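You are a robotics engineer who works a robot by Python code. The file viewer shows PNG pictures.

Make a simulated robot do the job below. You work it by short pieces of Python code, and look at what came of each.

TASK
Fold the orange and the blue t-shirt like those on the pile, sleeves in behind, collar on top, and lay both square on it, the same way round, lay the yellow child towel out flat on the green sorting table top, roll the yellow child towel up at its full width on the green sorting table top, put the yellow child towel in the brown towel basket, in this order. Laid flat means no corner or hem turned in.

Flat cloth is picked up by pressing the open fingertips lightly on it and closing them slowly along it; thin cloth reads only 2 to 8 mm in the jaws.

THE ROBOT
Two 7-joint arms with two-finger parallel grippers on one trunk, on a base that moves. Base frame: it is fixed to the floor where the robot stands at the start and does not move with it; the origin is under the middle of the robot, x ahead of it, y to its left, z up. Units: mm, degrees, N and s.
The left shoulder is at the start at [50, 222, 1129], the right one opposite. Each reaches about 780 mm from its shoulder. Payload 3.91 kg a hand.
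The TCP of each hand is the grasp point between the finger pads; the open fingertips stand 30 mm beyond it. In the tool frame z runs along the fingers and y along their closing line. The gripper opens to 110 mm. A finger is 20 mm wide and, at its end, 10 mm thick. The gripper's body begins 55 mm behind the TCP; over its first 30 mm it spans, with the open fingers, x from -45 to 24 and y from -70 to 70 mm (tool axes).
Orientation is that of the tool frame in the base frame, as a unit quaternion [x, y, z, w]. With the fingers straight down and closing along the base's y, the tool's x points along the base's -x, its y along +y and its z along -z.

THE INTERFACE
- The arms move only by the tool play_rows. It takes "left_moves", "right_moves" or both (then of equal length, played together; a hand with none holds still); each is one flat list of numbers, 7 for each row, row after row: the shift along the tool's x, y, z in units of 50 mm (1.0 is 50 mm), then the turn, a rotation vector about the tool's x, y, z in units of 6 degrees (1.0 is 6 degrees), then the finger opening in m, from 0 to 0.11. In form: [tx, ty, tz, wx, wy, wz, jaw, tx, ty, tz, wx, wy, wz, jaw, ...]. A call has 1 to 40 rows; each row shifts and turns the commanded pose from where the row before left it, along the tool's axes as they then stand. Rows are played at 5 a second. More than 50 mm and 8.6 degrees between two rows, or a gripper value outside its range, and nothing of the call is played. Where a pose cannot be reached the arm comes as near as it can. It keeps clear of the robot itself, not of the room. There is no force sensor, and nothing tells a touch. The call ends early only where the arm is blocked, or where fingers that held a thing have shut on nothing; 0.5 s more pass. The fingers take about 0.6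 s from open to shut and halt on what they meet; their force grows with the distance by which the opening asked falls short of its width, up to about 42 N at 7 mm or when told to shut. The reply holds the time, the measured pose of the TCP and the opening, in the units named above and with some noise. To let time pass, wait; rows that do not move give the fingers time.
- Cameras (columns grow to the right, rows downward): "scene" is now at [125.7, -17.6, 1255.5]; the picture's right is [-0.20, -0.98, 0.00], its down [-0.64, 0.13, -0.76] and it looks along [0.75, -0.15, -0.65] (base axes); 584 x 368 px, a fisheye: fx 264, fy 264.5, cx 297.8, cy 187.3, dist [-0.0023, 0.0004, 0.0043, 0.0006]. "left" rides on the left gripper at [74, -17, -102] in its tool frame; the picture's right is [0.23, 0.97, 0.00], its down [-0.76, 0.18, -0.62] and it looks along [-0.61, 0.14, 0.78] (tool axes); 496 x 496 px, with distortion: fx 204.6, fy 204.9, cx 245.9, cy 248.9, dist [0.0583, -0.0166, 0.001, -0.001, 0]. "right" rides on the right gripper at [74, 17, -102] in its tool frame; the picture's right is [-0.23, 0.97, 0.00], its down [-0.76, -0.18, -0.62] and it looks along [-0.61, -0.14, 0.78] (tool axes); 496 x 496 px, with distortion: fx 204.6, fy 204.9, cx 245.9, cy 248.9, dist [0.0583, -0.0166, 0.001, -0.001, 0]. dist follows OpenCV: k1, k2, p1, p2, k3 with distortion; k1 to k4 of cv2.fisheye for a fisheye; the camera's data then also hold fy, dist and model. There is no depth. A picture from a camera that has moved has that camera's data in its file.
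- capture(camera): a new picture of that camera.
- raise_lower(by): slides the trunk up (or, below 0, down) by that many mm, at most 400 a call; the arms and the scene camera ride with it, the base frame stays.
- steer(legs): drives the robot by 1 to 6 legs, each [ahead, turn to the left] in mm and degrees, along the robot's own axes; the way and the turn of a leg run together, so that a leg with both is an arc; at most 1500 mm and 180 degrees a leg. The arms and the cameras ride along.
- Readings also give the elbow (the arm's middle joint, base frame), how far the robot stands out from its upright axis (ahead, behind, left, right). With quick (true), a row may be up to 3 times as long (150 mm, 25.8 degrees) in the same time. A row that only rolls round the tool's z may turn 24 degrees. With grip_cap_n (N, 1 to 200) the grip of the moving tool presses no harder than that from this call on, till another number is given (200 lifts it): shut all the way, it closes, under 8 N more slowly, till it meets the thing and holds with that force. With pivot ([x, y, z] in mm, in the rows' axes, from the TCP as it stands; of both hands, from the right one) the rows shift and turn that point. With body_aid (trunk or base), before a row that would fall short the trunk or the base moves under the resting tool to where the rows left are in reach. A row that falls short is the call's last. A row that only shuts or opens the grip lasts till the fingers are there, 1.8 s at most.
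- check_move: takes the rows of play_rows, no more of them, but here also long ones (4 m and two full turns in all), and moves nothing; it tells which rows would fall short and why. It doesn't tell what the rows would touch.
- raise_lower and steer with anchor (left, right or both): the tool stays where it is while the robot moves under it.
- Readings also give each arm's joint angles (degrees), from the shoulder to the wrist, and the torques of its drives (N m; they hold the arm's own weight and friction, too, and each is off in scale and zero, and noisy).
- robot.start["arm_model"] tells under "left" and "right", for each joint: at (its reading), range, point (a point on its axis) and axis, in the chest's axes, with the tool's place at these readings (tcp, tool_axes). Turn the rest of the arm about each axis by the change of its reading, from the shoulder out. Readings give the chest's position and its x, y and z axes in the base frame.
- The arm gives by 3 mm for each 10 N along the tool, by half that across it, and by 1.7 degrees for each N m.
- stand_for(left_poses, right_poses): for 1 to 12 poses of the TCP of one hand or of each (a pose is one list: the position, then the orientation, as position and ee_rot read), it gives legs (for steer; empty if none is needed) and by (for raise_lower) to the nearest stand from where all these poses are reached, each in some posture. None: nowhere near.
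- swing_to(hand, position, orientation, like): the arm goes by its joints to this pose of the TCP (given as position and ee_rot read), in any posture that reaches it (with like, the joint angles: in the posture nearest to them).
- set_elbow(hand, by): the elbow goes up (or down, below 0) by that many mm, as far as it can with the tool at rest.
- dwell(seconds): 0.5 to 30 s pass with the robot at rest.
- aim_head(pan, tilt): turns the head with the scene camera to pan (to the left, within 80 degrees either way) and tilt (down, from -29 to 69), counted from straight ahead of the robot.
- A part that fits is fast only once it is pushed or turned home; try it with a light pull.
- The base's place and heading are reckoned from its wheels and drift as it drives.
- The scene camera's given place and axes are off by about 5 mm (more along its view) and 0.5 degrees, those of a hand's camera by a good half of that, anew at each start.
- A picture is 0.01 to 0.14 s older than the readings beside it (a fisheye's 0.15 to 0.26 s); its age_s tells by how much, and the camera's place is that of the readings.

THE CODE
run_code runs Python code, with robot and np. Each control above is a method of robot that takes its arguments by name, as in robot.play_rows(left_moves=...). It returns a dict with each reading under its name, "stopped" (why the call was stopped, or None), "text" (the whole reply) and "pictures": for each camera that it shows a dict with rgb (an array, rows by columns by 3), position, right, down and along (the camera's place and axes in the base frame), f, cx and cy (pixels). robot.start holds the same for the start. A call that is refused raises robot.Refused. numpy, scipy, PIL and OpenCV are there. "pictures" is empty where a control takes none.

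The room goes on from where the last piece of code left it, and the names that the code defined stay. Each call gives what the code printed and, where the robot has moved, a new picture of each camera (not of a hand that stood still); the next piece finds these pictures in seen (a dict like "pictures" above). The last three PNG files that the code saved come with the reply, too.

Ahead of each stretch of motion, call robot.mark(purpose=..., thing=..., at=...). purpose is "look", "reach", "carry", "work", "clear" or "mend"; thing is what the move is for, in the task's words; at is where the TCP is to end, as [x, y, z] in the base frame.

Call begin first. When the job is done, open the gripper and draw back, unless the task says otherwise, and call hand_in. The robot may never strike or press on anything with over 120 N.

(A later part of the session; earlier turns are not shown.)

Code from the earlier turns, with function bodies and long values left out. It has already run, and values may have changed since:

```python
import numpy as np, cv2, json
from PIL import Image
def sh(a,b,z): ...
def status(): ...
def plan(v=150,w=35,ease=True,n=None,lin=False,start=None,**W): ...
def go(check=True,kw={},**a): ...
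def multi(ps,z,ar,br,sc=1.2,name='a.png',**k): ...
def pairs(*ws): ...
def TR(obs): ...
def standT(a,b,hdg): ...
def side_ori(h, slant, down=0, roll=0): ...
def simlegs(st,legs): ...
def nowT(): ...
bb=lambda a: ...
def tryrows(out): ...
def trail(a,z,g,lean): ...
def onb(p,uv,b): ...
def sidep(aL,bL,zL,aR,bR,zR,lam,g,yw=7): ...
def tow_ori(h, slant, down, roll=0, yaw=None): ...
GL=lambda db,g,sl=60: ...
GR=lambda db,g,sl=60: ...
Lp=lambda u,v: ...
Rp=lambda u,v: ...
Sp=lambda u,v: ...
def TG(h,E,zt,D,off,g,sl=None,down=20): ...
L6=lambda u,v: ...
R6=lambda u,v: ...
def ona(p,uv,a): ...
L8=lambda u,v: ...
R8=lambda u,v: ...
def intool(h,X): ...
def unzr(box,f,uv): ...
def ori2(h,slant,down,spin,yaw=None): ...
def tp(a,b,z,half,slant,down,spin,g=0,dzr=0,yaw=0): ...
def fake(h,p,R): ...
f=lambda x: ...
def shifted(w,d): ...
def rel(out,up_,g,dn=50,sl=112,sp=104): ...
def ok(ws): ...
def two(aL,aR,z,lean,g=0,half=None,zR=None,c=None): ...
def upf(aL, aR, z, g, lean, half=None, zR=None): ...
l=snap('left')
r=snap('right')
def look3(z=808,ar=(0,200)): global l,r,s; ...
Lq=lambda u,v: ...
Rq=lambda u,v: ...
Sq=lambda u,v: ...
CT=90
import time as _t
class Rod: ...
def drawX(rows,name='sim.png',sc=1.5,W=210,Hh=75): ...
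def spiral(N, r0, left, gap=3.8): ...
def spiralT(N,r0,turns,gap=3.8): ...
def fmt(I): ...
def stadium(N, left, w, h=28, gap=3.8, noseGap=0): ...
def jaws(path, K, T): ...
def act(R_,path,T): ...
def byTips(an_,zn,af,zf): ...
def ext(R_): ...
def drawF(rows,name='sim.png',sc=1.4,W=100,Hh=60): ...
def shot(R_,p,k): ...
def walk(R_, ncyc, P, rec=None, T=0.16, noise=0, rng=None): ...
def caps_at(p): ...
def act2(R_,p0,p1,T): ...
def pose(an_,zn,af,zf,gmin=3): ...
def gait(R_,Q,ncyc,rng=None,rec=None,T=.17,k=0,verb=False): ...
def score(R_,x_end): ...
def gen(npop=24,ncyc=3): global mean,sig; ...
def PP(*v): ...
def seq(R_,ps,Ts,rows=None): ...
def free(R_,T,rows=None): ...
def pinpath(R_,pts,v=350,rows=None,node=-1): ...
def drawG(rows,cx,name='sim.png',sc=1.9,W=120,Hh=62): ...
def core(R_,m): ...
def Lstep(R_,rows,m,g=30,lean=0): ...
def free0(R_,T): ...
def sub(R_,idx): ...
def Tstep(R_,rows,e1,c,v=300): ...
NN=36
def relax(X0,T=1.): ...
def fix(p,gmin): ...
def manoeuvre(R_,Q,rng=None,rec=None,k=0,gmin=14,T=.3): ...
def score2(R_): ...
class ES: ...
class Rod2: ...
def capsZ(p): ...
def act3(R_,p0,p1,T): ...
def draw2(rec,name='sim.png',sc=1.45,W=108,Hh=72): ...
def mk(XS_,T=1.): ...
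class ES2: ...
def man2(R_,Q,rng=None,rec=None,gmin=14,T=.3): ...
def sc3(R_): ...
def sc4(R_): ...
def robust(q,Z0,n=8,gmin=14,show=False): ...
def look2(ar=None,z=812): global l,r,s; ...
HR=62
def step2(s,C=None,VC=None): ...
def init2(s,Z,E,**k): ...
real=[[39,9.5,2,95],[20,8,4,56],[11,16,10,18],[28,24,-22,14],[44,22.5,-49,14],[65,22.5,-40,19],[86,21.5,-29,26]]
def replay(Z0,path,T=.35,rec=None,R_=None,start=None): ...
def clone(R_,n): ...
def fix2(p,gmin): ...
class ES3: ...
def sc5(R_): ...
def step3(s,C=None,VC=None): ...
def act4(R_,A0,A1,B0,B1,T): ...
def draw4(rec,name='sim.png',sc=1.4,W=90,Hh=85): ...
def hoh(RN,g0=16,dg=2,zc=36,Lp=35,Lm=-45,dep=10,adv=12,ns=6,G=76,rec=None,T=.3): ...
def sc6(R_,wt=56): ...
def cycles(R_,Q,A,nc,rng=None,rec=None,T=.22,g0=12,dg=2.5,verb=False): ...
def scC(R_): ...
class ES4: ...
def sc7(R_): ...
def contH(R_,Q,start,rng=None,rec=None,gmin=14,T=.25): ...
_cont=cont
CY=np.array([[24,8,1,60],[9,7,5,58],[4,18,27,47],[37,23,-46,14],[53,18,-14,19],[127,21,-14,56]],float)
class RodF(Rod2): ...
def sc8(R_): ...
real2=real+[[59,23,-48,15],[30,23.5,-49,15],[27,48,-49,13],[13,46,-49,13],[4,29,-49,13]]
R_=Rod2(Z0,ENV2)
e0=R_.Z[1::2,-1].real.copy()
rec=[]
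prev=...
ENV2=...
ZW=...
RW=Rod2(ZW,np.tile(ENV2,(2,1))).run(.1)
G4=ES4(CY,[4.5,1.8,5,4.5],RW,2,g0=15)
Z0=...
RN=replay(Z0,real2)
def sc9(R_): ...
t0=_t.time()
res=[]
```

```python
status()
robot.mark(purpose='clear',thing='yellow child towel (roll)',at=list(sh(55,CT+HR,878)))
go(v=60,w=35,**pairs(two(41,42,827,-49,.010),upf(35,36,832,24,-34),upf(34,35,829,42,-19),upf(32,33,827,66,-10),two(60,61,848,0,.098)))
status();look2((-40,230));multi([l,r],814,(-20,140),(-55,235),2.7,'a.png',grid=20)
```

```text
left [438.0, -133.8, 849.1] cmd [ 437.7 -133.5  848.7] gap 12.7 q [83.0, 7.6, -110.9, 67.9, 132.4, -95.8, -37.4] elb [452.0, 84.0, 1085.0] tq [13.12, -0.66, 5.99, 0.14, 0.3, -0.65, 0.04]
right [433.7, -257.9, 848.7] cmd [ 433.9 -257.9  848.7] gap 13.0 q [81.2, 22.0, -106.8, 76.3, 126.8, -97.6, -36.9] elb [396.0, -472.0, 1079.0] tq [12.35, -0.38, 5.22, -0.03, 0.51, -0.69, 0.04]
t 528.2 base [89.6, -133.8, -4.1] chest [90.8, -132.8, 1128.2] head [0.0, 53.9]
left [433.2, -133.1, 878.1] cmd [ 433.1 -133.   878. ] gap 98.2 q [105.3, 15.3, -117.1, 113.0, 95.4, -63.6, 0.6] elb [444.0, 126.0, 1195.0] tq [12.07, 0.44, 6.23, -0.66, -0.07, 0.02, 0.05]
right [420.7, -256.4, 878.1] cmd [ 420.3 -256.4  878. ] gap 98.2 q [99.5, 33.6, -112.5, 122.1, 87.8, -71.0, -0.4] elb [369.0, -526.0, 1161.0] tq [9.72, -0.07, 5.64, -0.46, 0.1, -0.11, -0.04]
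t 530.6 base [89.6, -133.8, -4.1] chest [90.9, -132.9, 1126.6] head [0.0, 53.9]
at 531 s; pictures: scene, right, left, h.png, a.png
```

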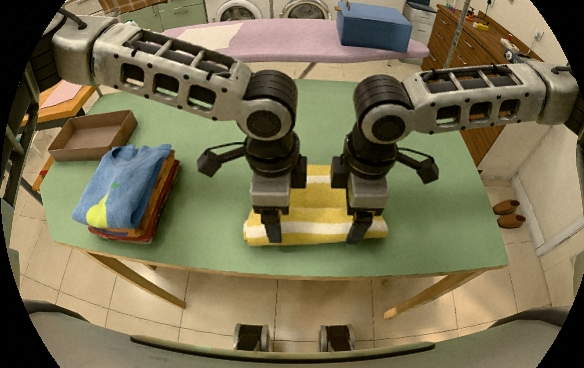

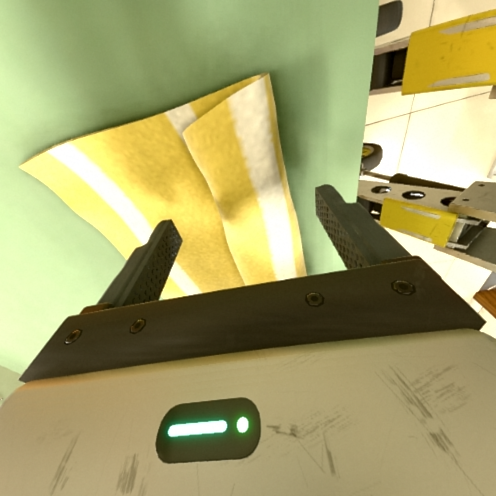

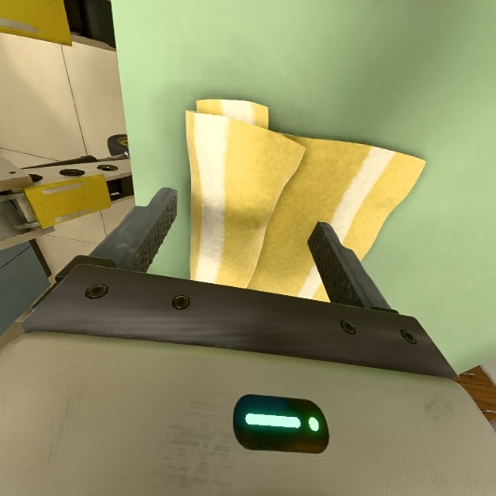

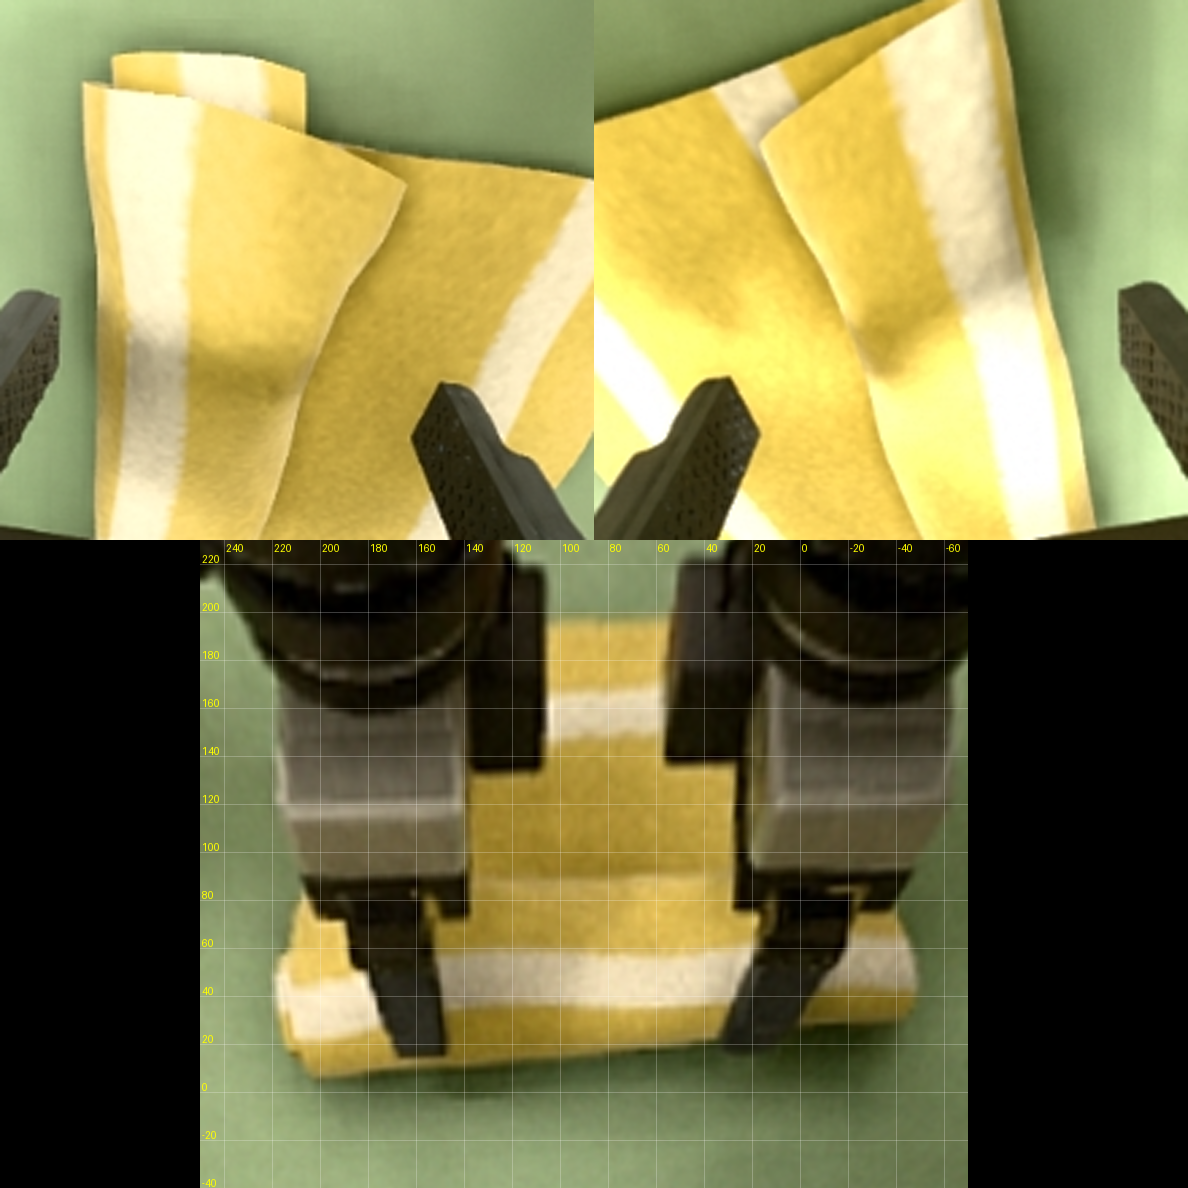

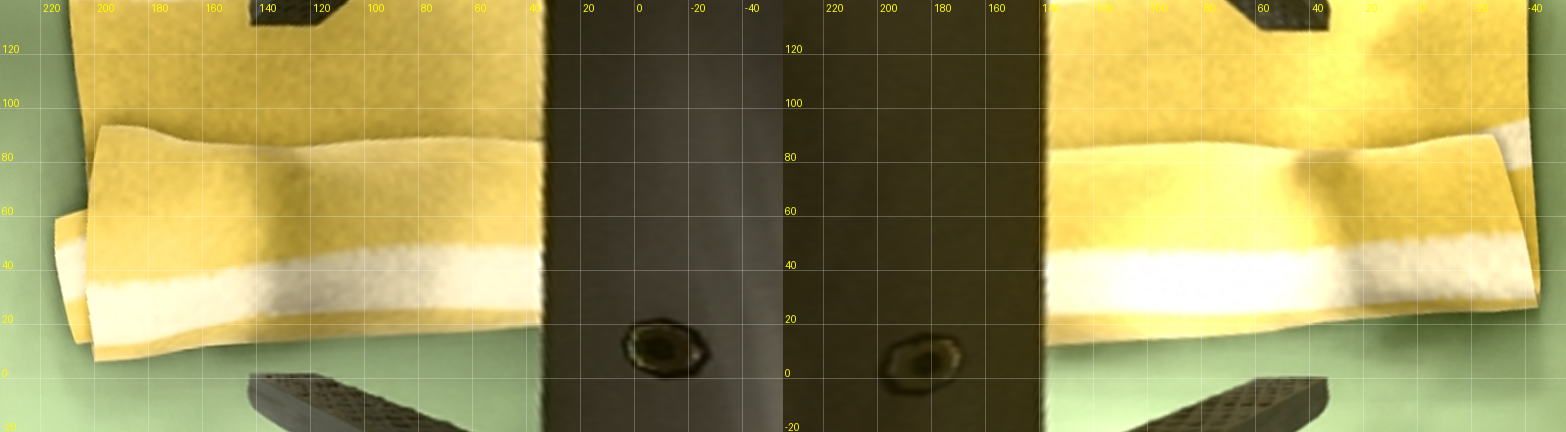

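```python
def cyc(nL,nR,c=0):
    sc=1+.06*c;dz_=1.8*c;dg=2.5*c
    W=[(-3,807.5,4,55+dg),(10,827.5,26,40+dg),(37,827+dz_,-33,21+dg),(59,820.7+dz_,-29,26+dg),(127,820.5+dz_,-2,55+dg)]
    return [two(nL+a*sc,nR+a*sc,z,L,g/1000) for a,z,L,g in W]
CW=cyc(14,19);W0=two(49,53,809.5,0,.088)
pl=plan(v=60,w=30,lin=True,**pairs(two(50,54,838,0,.09),W0,*CW))
print(len(pl['left']));print(tryrows(pl))
```

```text
28
every row is in reach
at 531 s; pictures: scene
```

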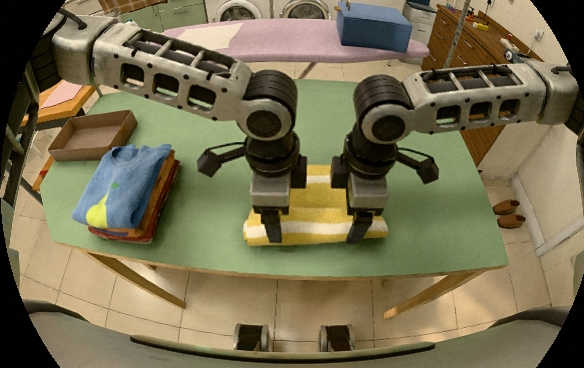

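```python
robot.mark(purpose='work',thing='yellow child towel (tighten and roll on)',at=list(sh(140,CT+HR,850)))
go(v=70,**pairs(two(50,54,836,0,.09),W0))
go(v=40,**pairs(CW[0]))
look2((-40,230));Image.open('h.png').save('h0.png')
go(v=40,w=28,**pairs(CW[1]))
status();look2()
```

```text
left [384.5, -127.3, 854.7] cmd [ 384.2 -127.6  854.5] gap 38.2 q [105.6, 3.4, -125.5, 133.3, 55.4, -71.8, 46.9] elb [446.0, 65.0, 1196.0] tq [9.38, 0.57, 5.33, 0.53, -0.16, -0.51, 0.06]
right [375.3, -251.3, 854.6] cmd [ 375.5 -251.4  854.5] gap 40.3 q [94.0, 25.4, -122.1, 142.1, 45.4, -83.8, 37.7] elb [392.0, -490.0, 1136.0] tq [9.11, 0.4, 4.07, 1.08, -0.24, -0.25, -0.07]
t 535.6 base [89.6, -133.8, -4.1] chest [90.8, -132.9, 1127.7] head [0.0, 53.9]
at 536 s; pictures: scene, right, left, h0.png, h.png
```

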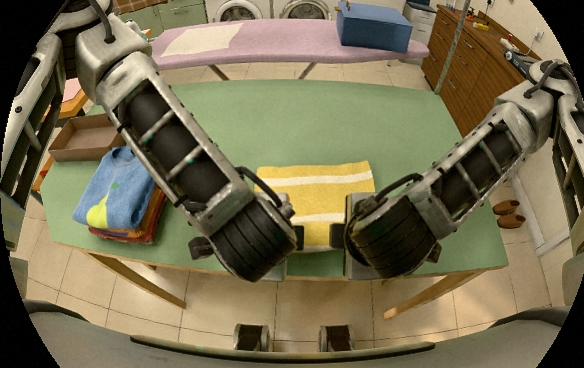

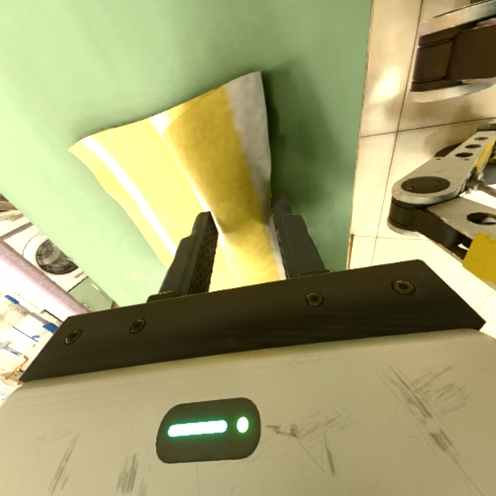

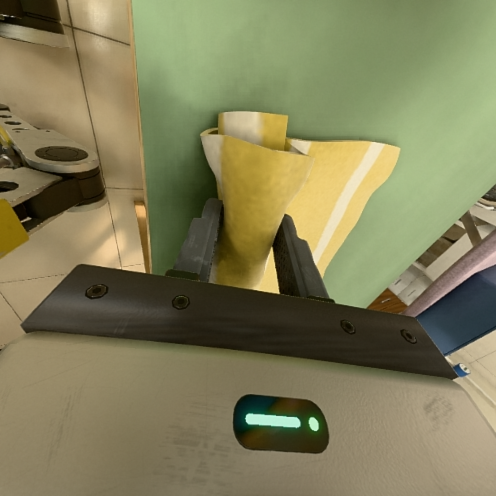

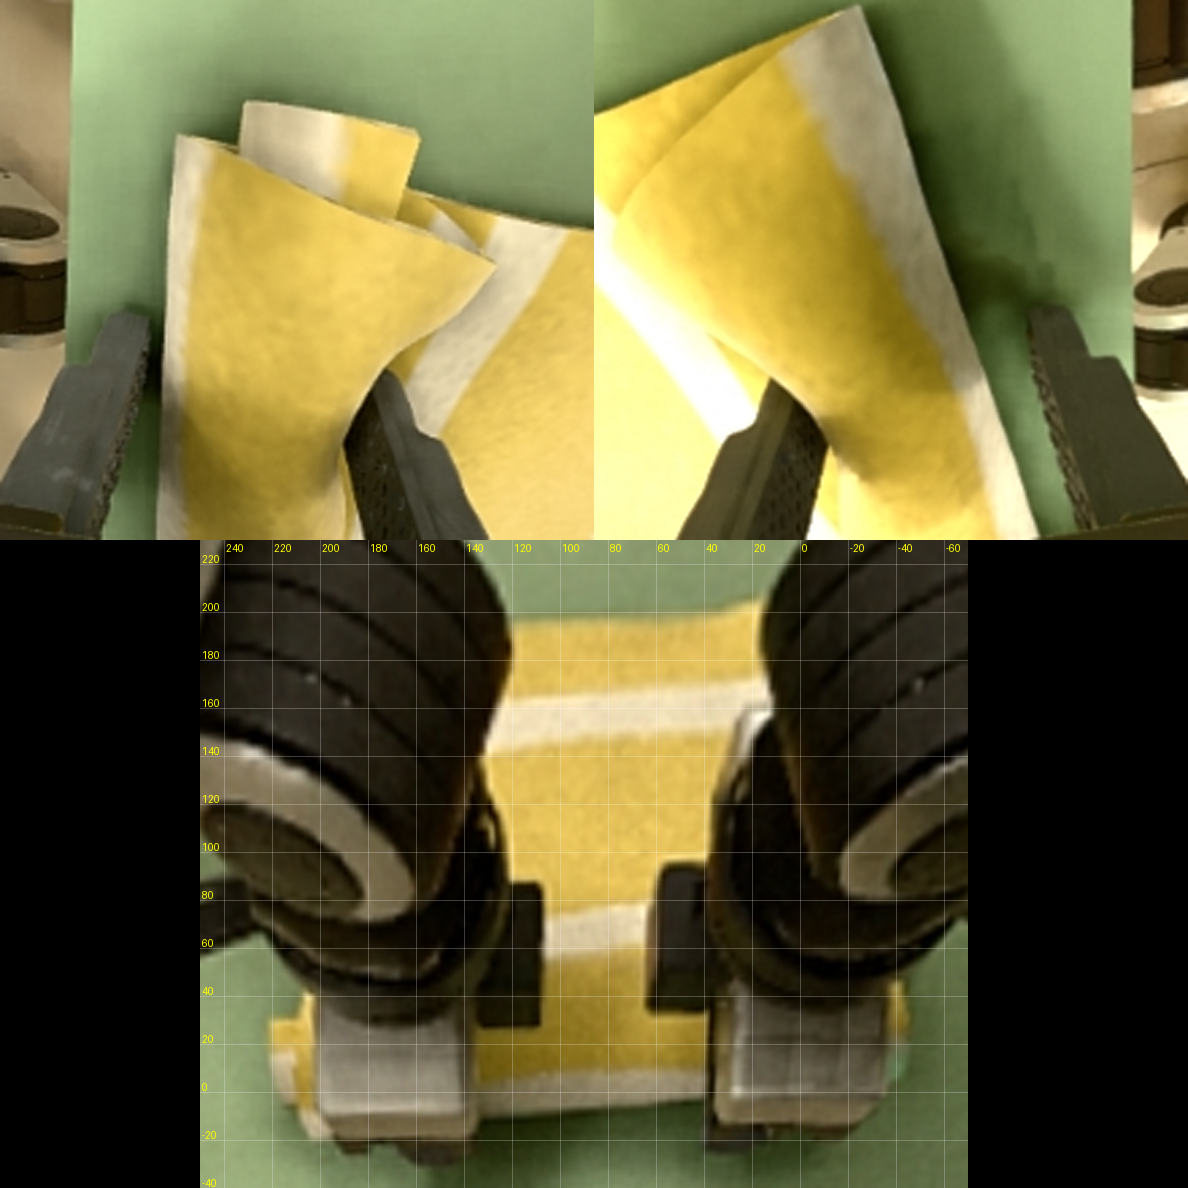

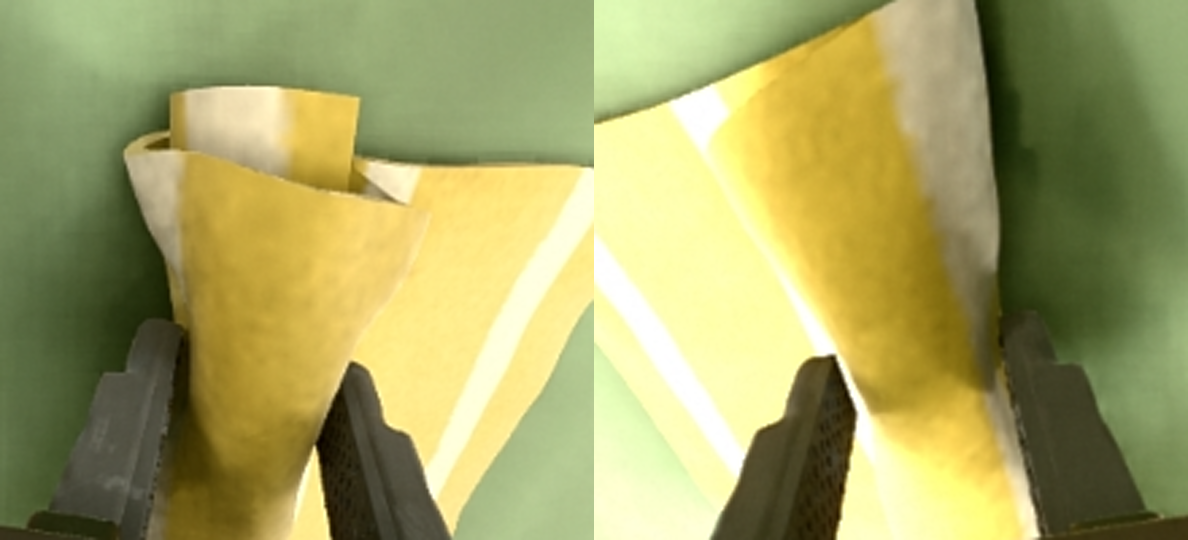

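```python
go(v=50,w=33,lin=True,**pairs(CW[2],CW[3]))
status();look2((-40,230))
```

```text
left [460.1, -136.2, 847.6] cmd [ 460.4 -136.1  846.9] gap 23.8 q [90.6, 10.8, -114.0, 80.5, 121.9, -80.1, -31.7] elb [455.0, 101.0, 1126.0] tq [13.39, 0.47, 6.38, -0.27, 0.16, -0.29, 0.04]
right [451.6, -259.6, 847.2] cmd [ 451.7 -259.8  846.9] gap 25.2 q [88.2, 26.1, -110.0, 89.3, 115.2, -82.8, -30.8] elb [391.0, -492.0, 1116.0] tq [12.62, 0.61, 5.57, 0.37, 0.31, -0.34, 0.07]
t 539.4 base [89.6, -133.8, -4.1] chest [90.7, -132.8, 1131.6] head [0.0, 53.9]
at 539 s; pictures: scene, right, left, h.png
```

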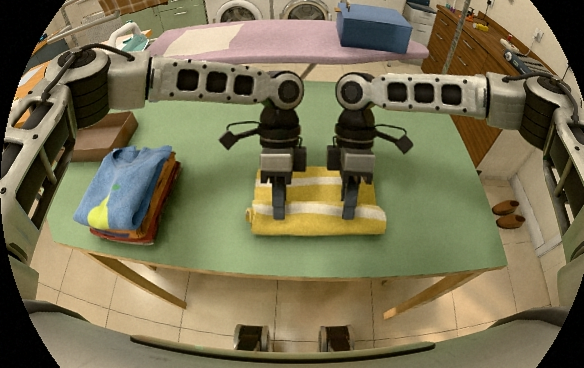

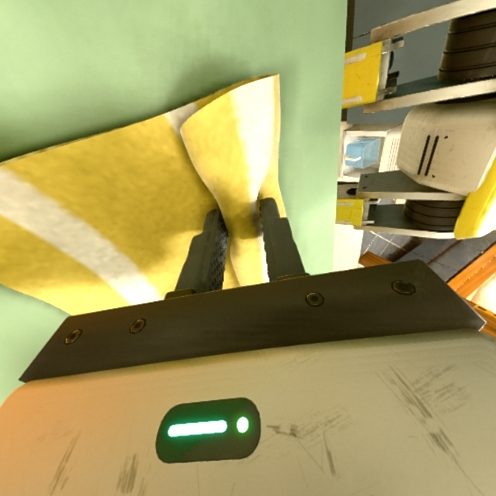

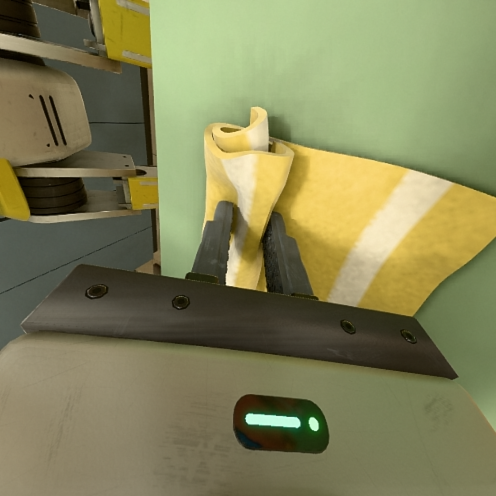

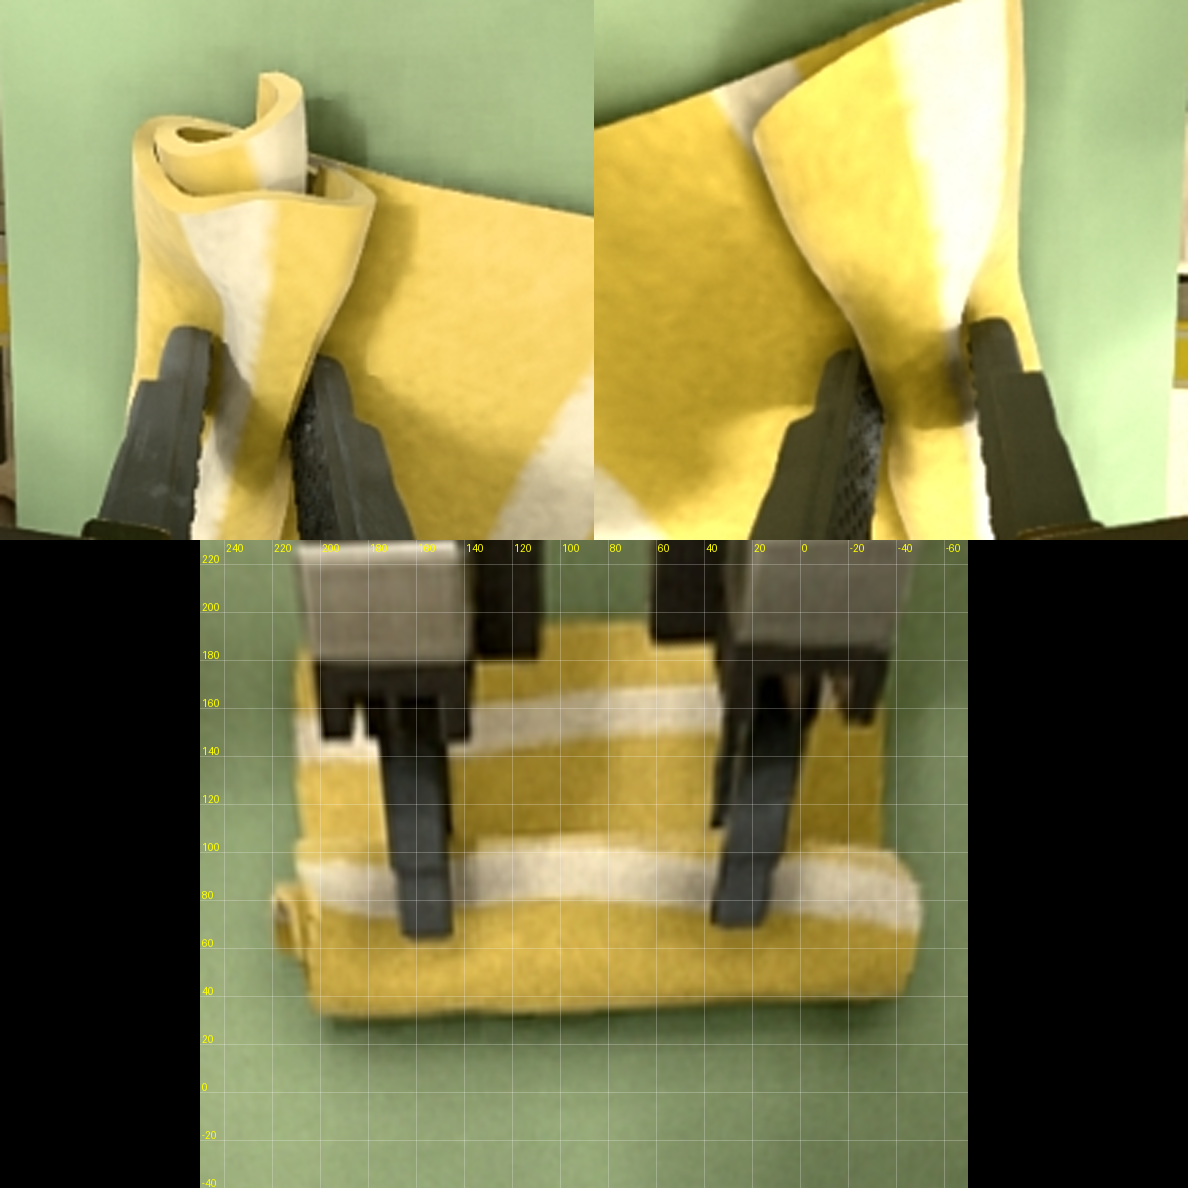

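```python
go(v=50,w=33,**pairs(two(14+95,19+95,820.6,-15,.041)))
look2((-20,250));Image.open('h.png').save('h0.png')
```

```text
at 541 s; pictures: scene, right, left, h.png, h0.png
```

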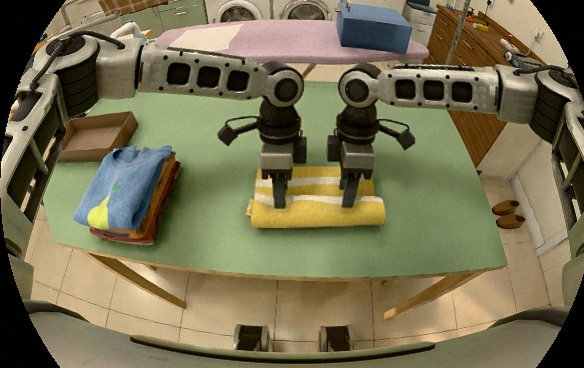

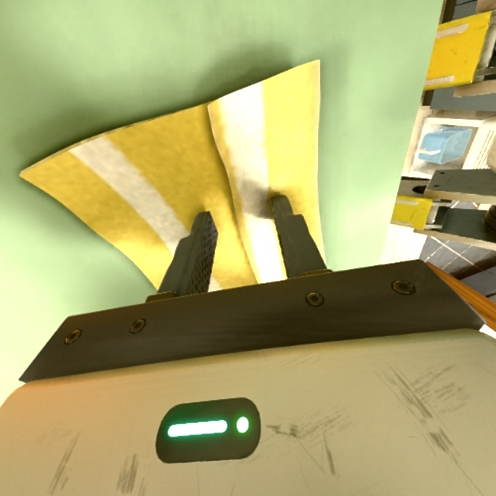

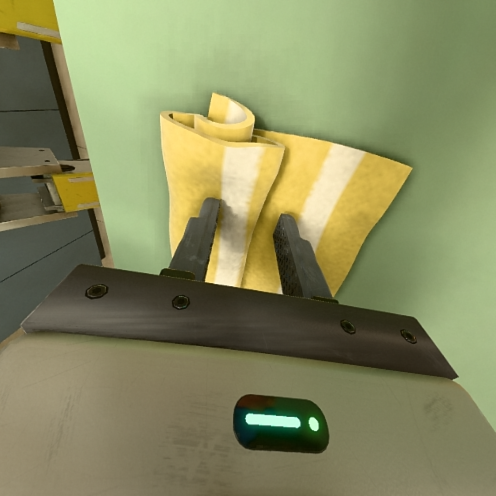

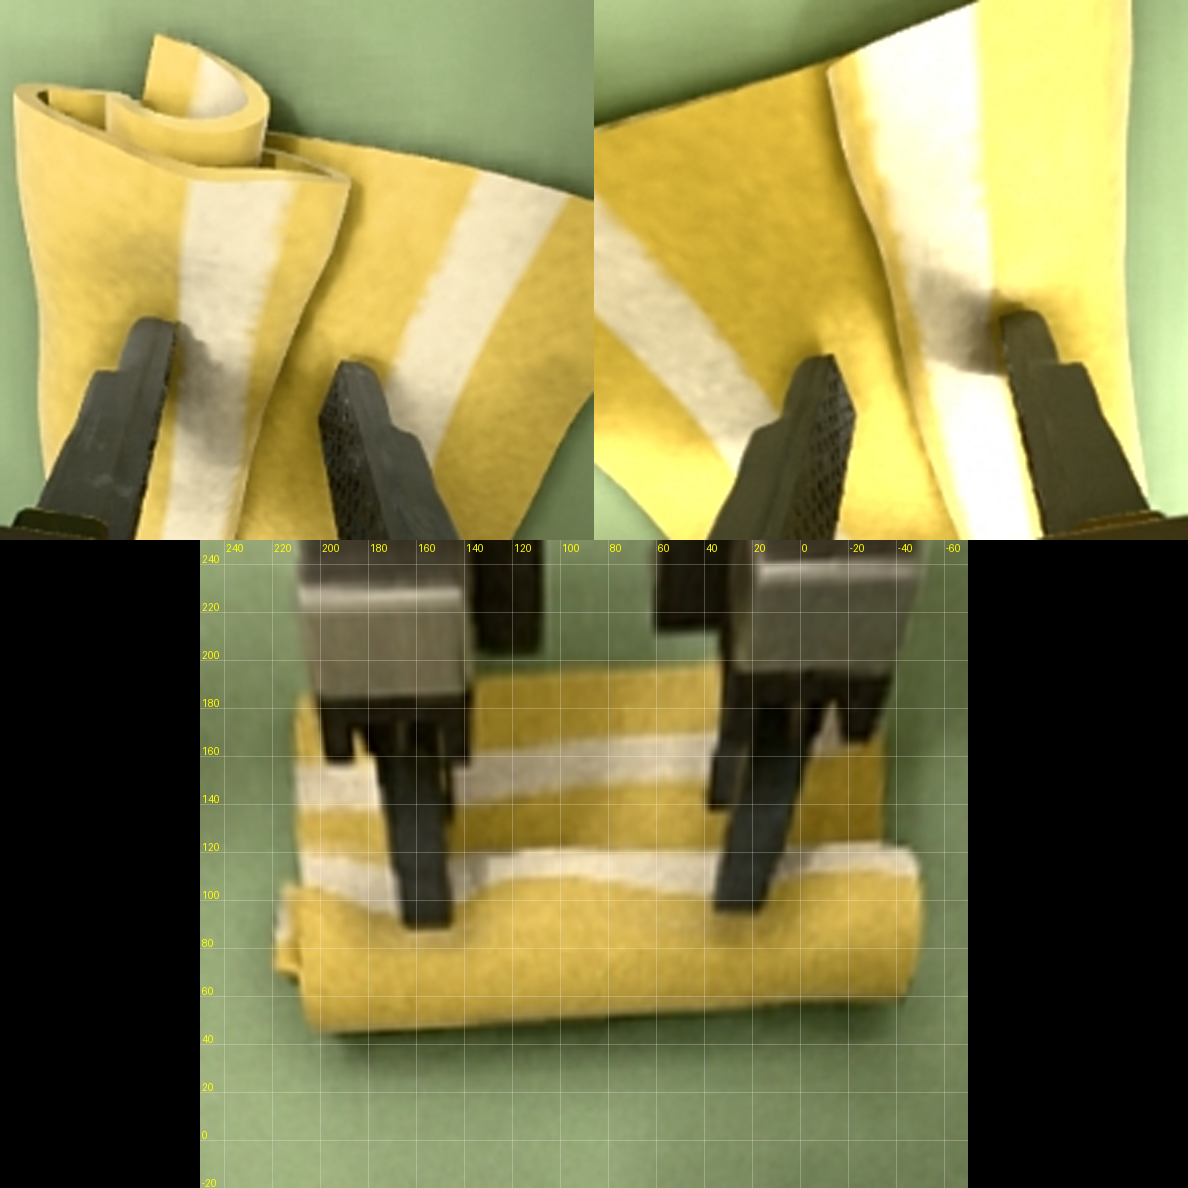

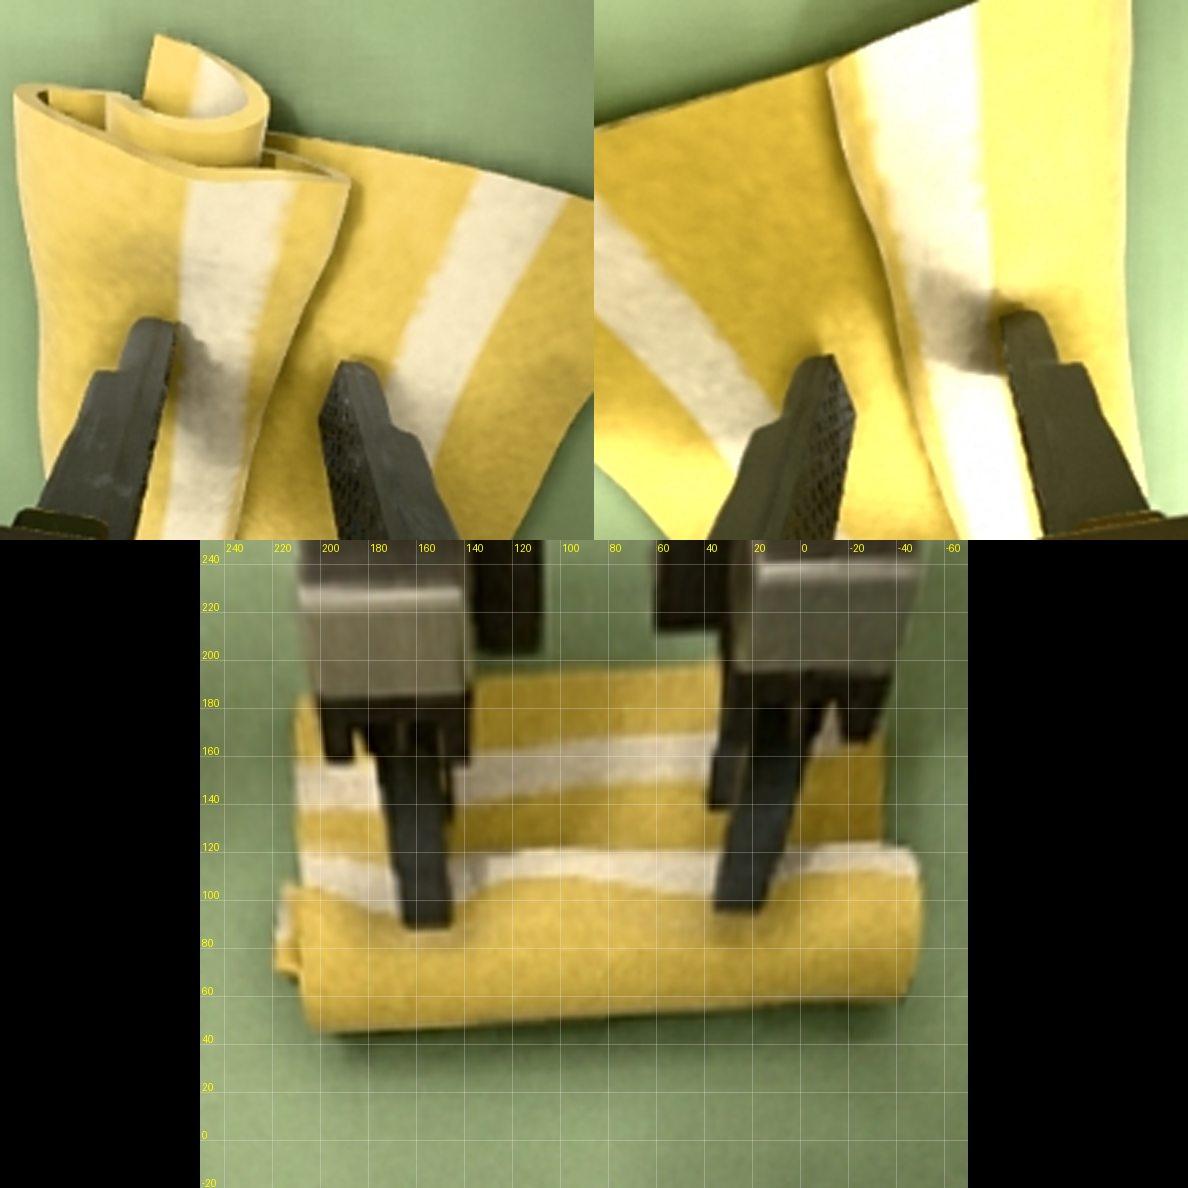

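```python
robot.mark(purpose='reach',thing='yellow child towel (roll)',at=list(sh(80,CT+HR,839)))
go(v=70,w=33,**pairs(two(108,113,840,-8,.05),two(82,88,846,0,.086)))
look2((-20,250));multi([l,r],816,(10,170),(-55,235),2.7,'a.png',grid=20)
```

```text
at 542 s; pictures: scene, right, left, h.png, a.png
```

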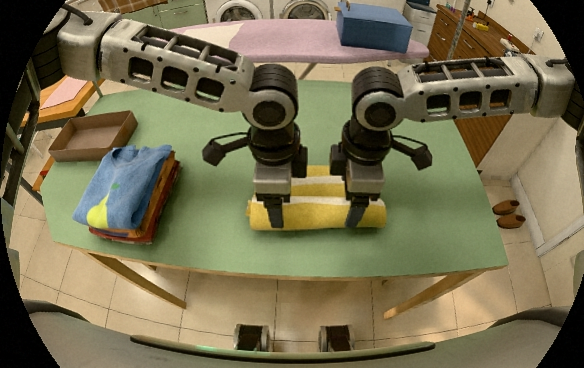

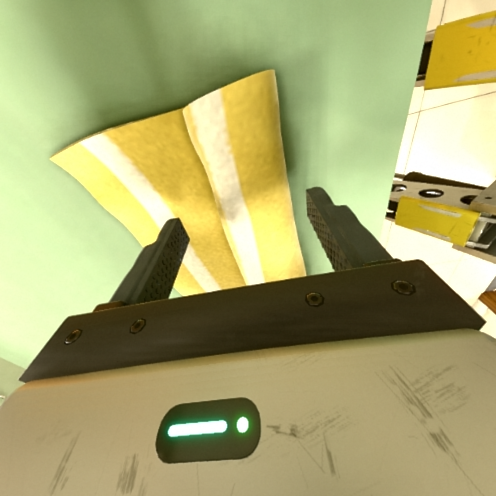

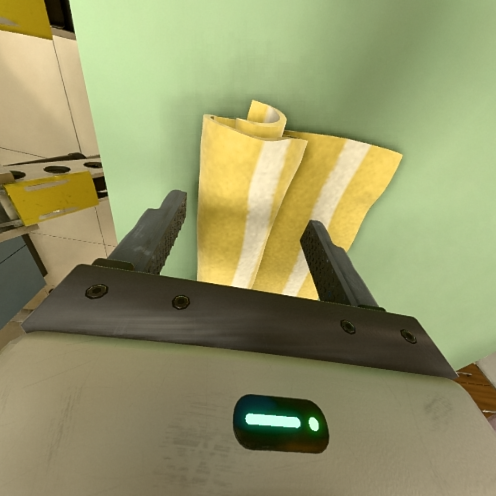

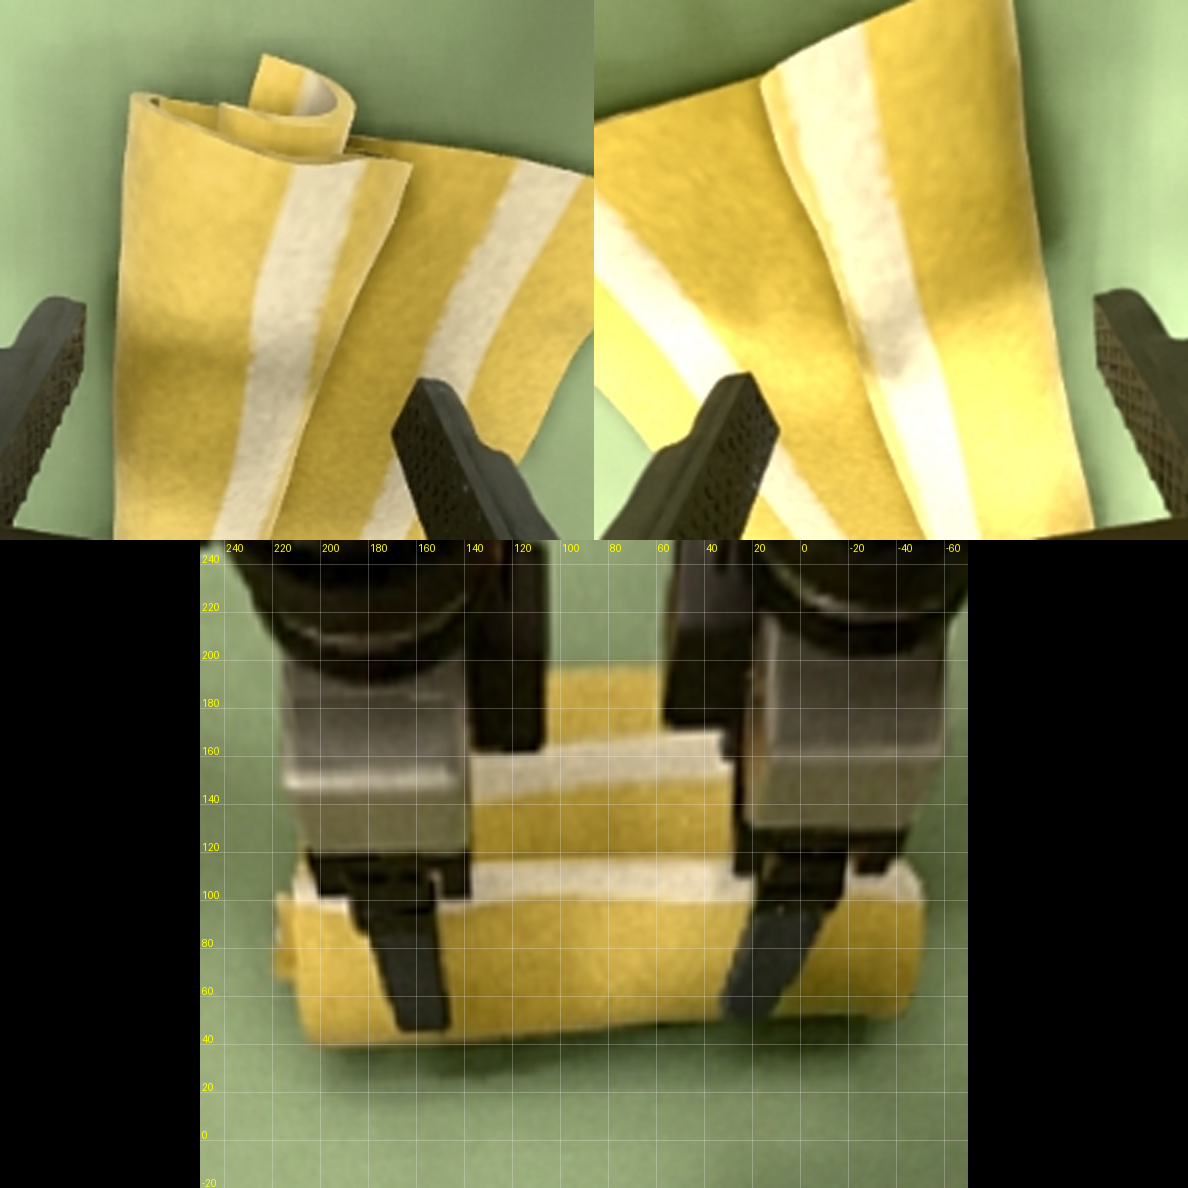

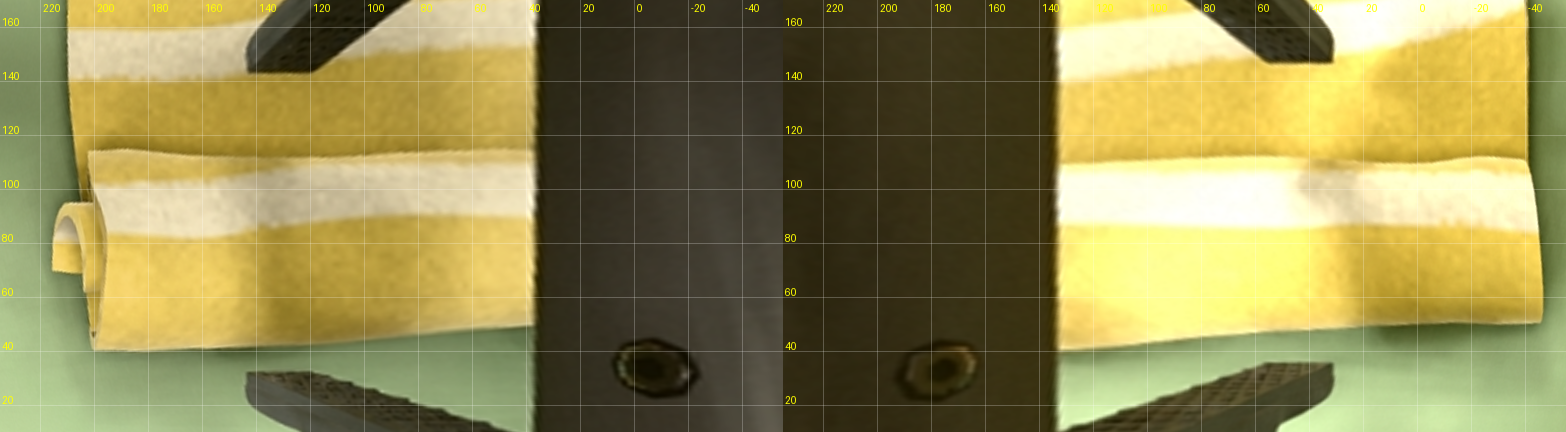

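```python
robot.mark(purpose='work',thing='yellow child towel (tighten and roll on)',at=list(sh(170,CT+HR,852)))
nL,nR=42,48;CW=cyc(nL,nR,1)
go(v=70,**pairs(two(78,81,832,0,.086),two(77,80,809.5,0,.086)))
go(v=40,**pairs(CW[0]))
go(v=40,w=28,**pairs(CW[1]))
look2();Image.open('h.png').save('h0.png')
go(v=50,w=33,lin=True,**pairs(CW[2],CW[3]))
status();look2((0,250))
```

```text
left [491.8, -139.5, 848.8] cmd [ 491.8 -139.5  848.7] gap 28.6 q [90.9, 7.6, -114.9, 71.0, 124.4, -83.5, -37.4] elb [455.0, 85.0, 1125.0] tq [14.24, 0.13, 6.21, -0.77, 0.17, -0.33, 0.05]
right [484.2, -263.5, 849.9] cmd [ 484.  -263.4  848.7] gap 26.4 q [89.3, 23.0, -110.9, 80.4, 118.0, -85.3, -36.4] elb [398.0, -477.0, 1118.0] tq [13.0, 0.06, 5.5, -0.51, 0.35, -0.31, 0.05]
t 550.1 base [89.6, -133.8, -4.1] chest [90.7, -132.7, 1128.4] head [0.0, 53.9]
at 550 s; pictures: scene, right, left, h0.png, h.png
```

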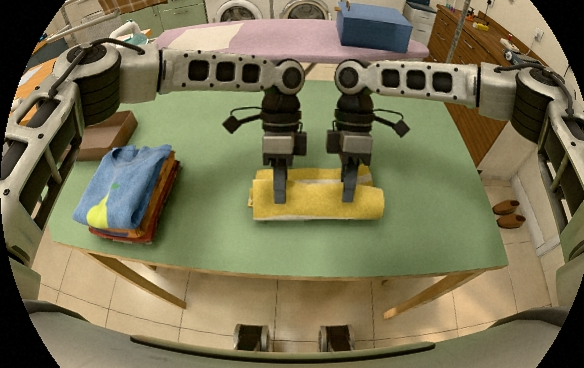

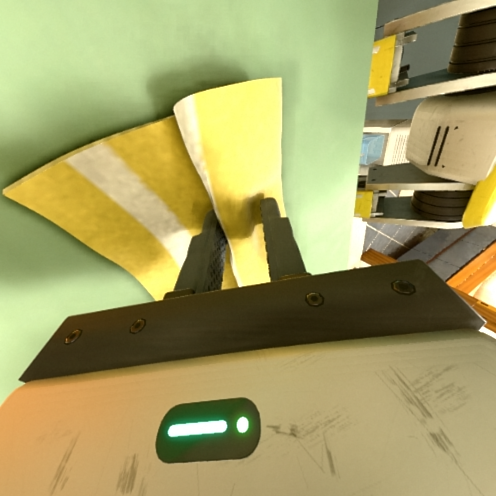

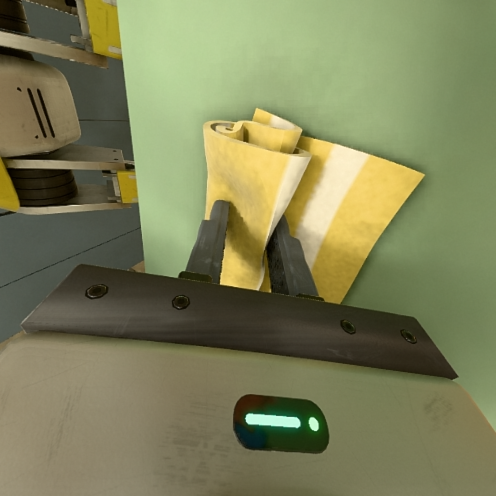

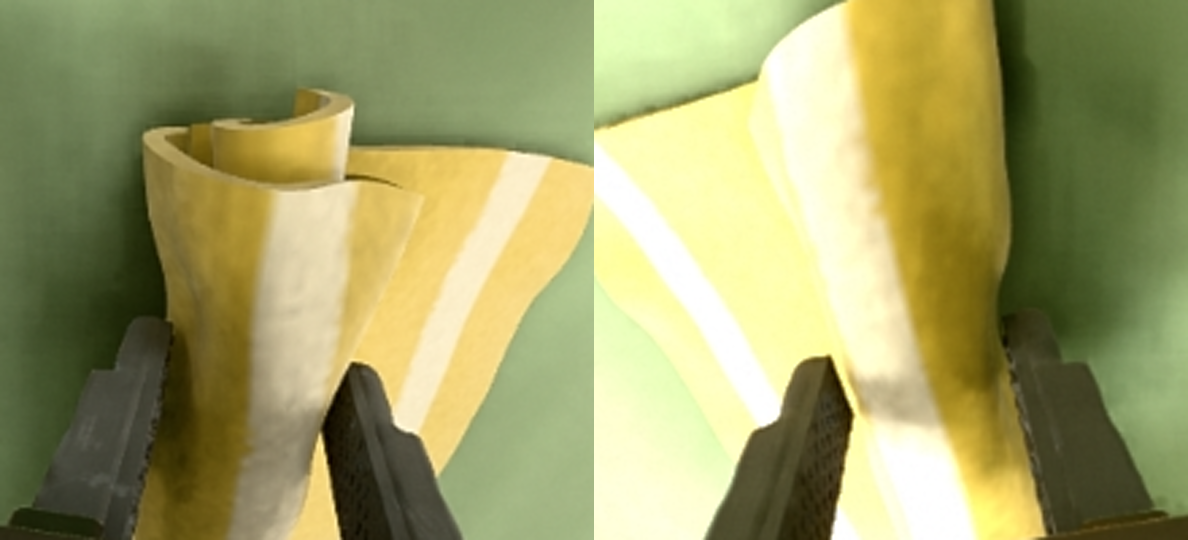

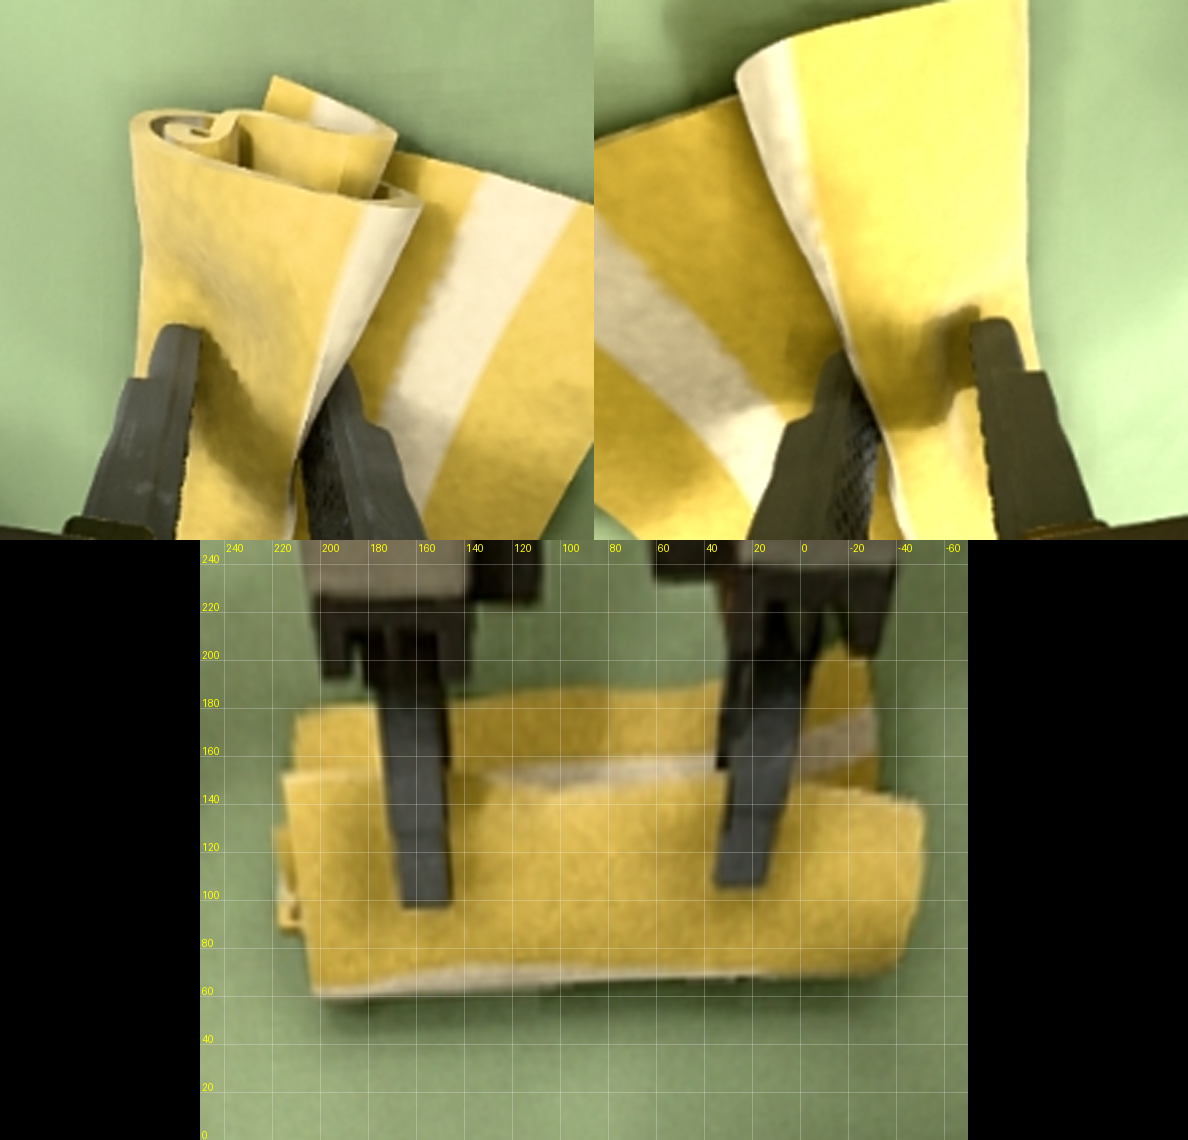

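```python
go(v=50,w=33,**pairs(two(nL+101,nR+101,822.5,-15,.044)))
look2((20,250))
```

```text
at 551 s; pictures: scene, right, left, h.png
```

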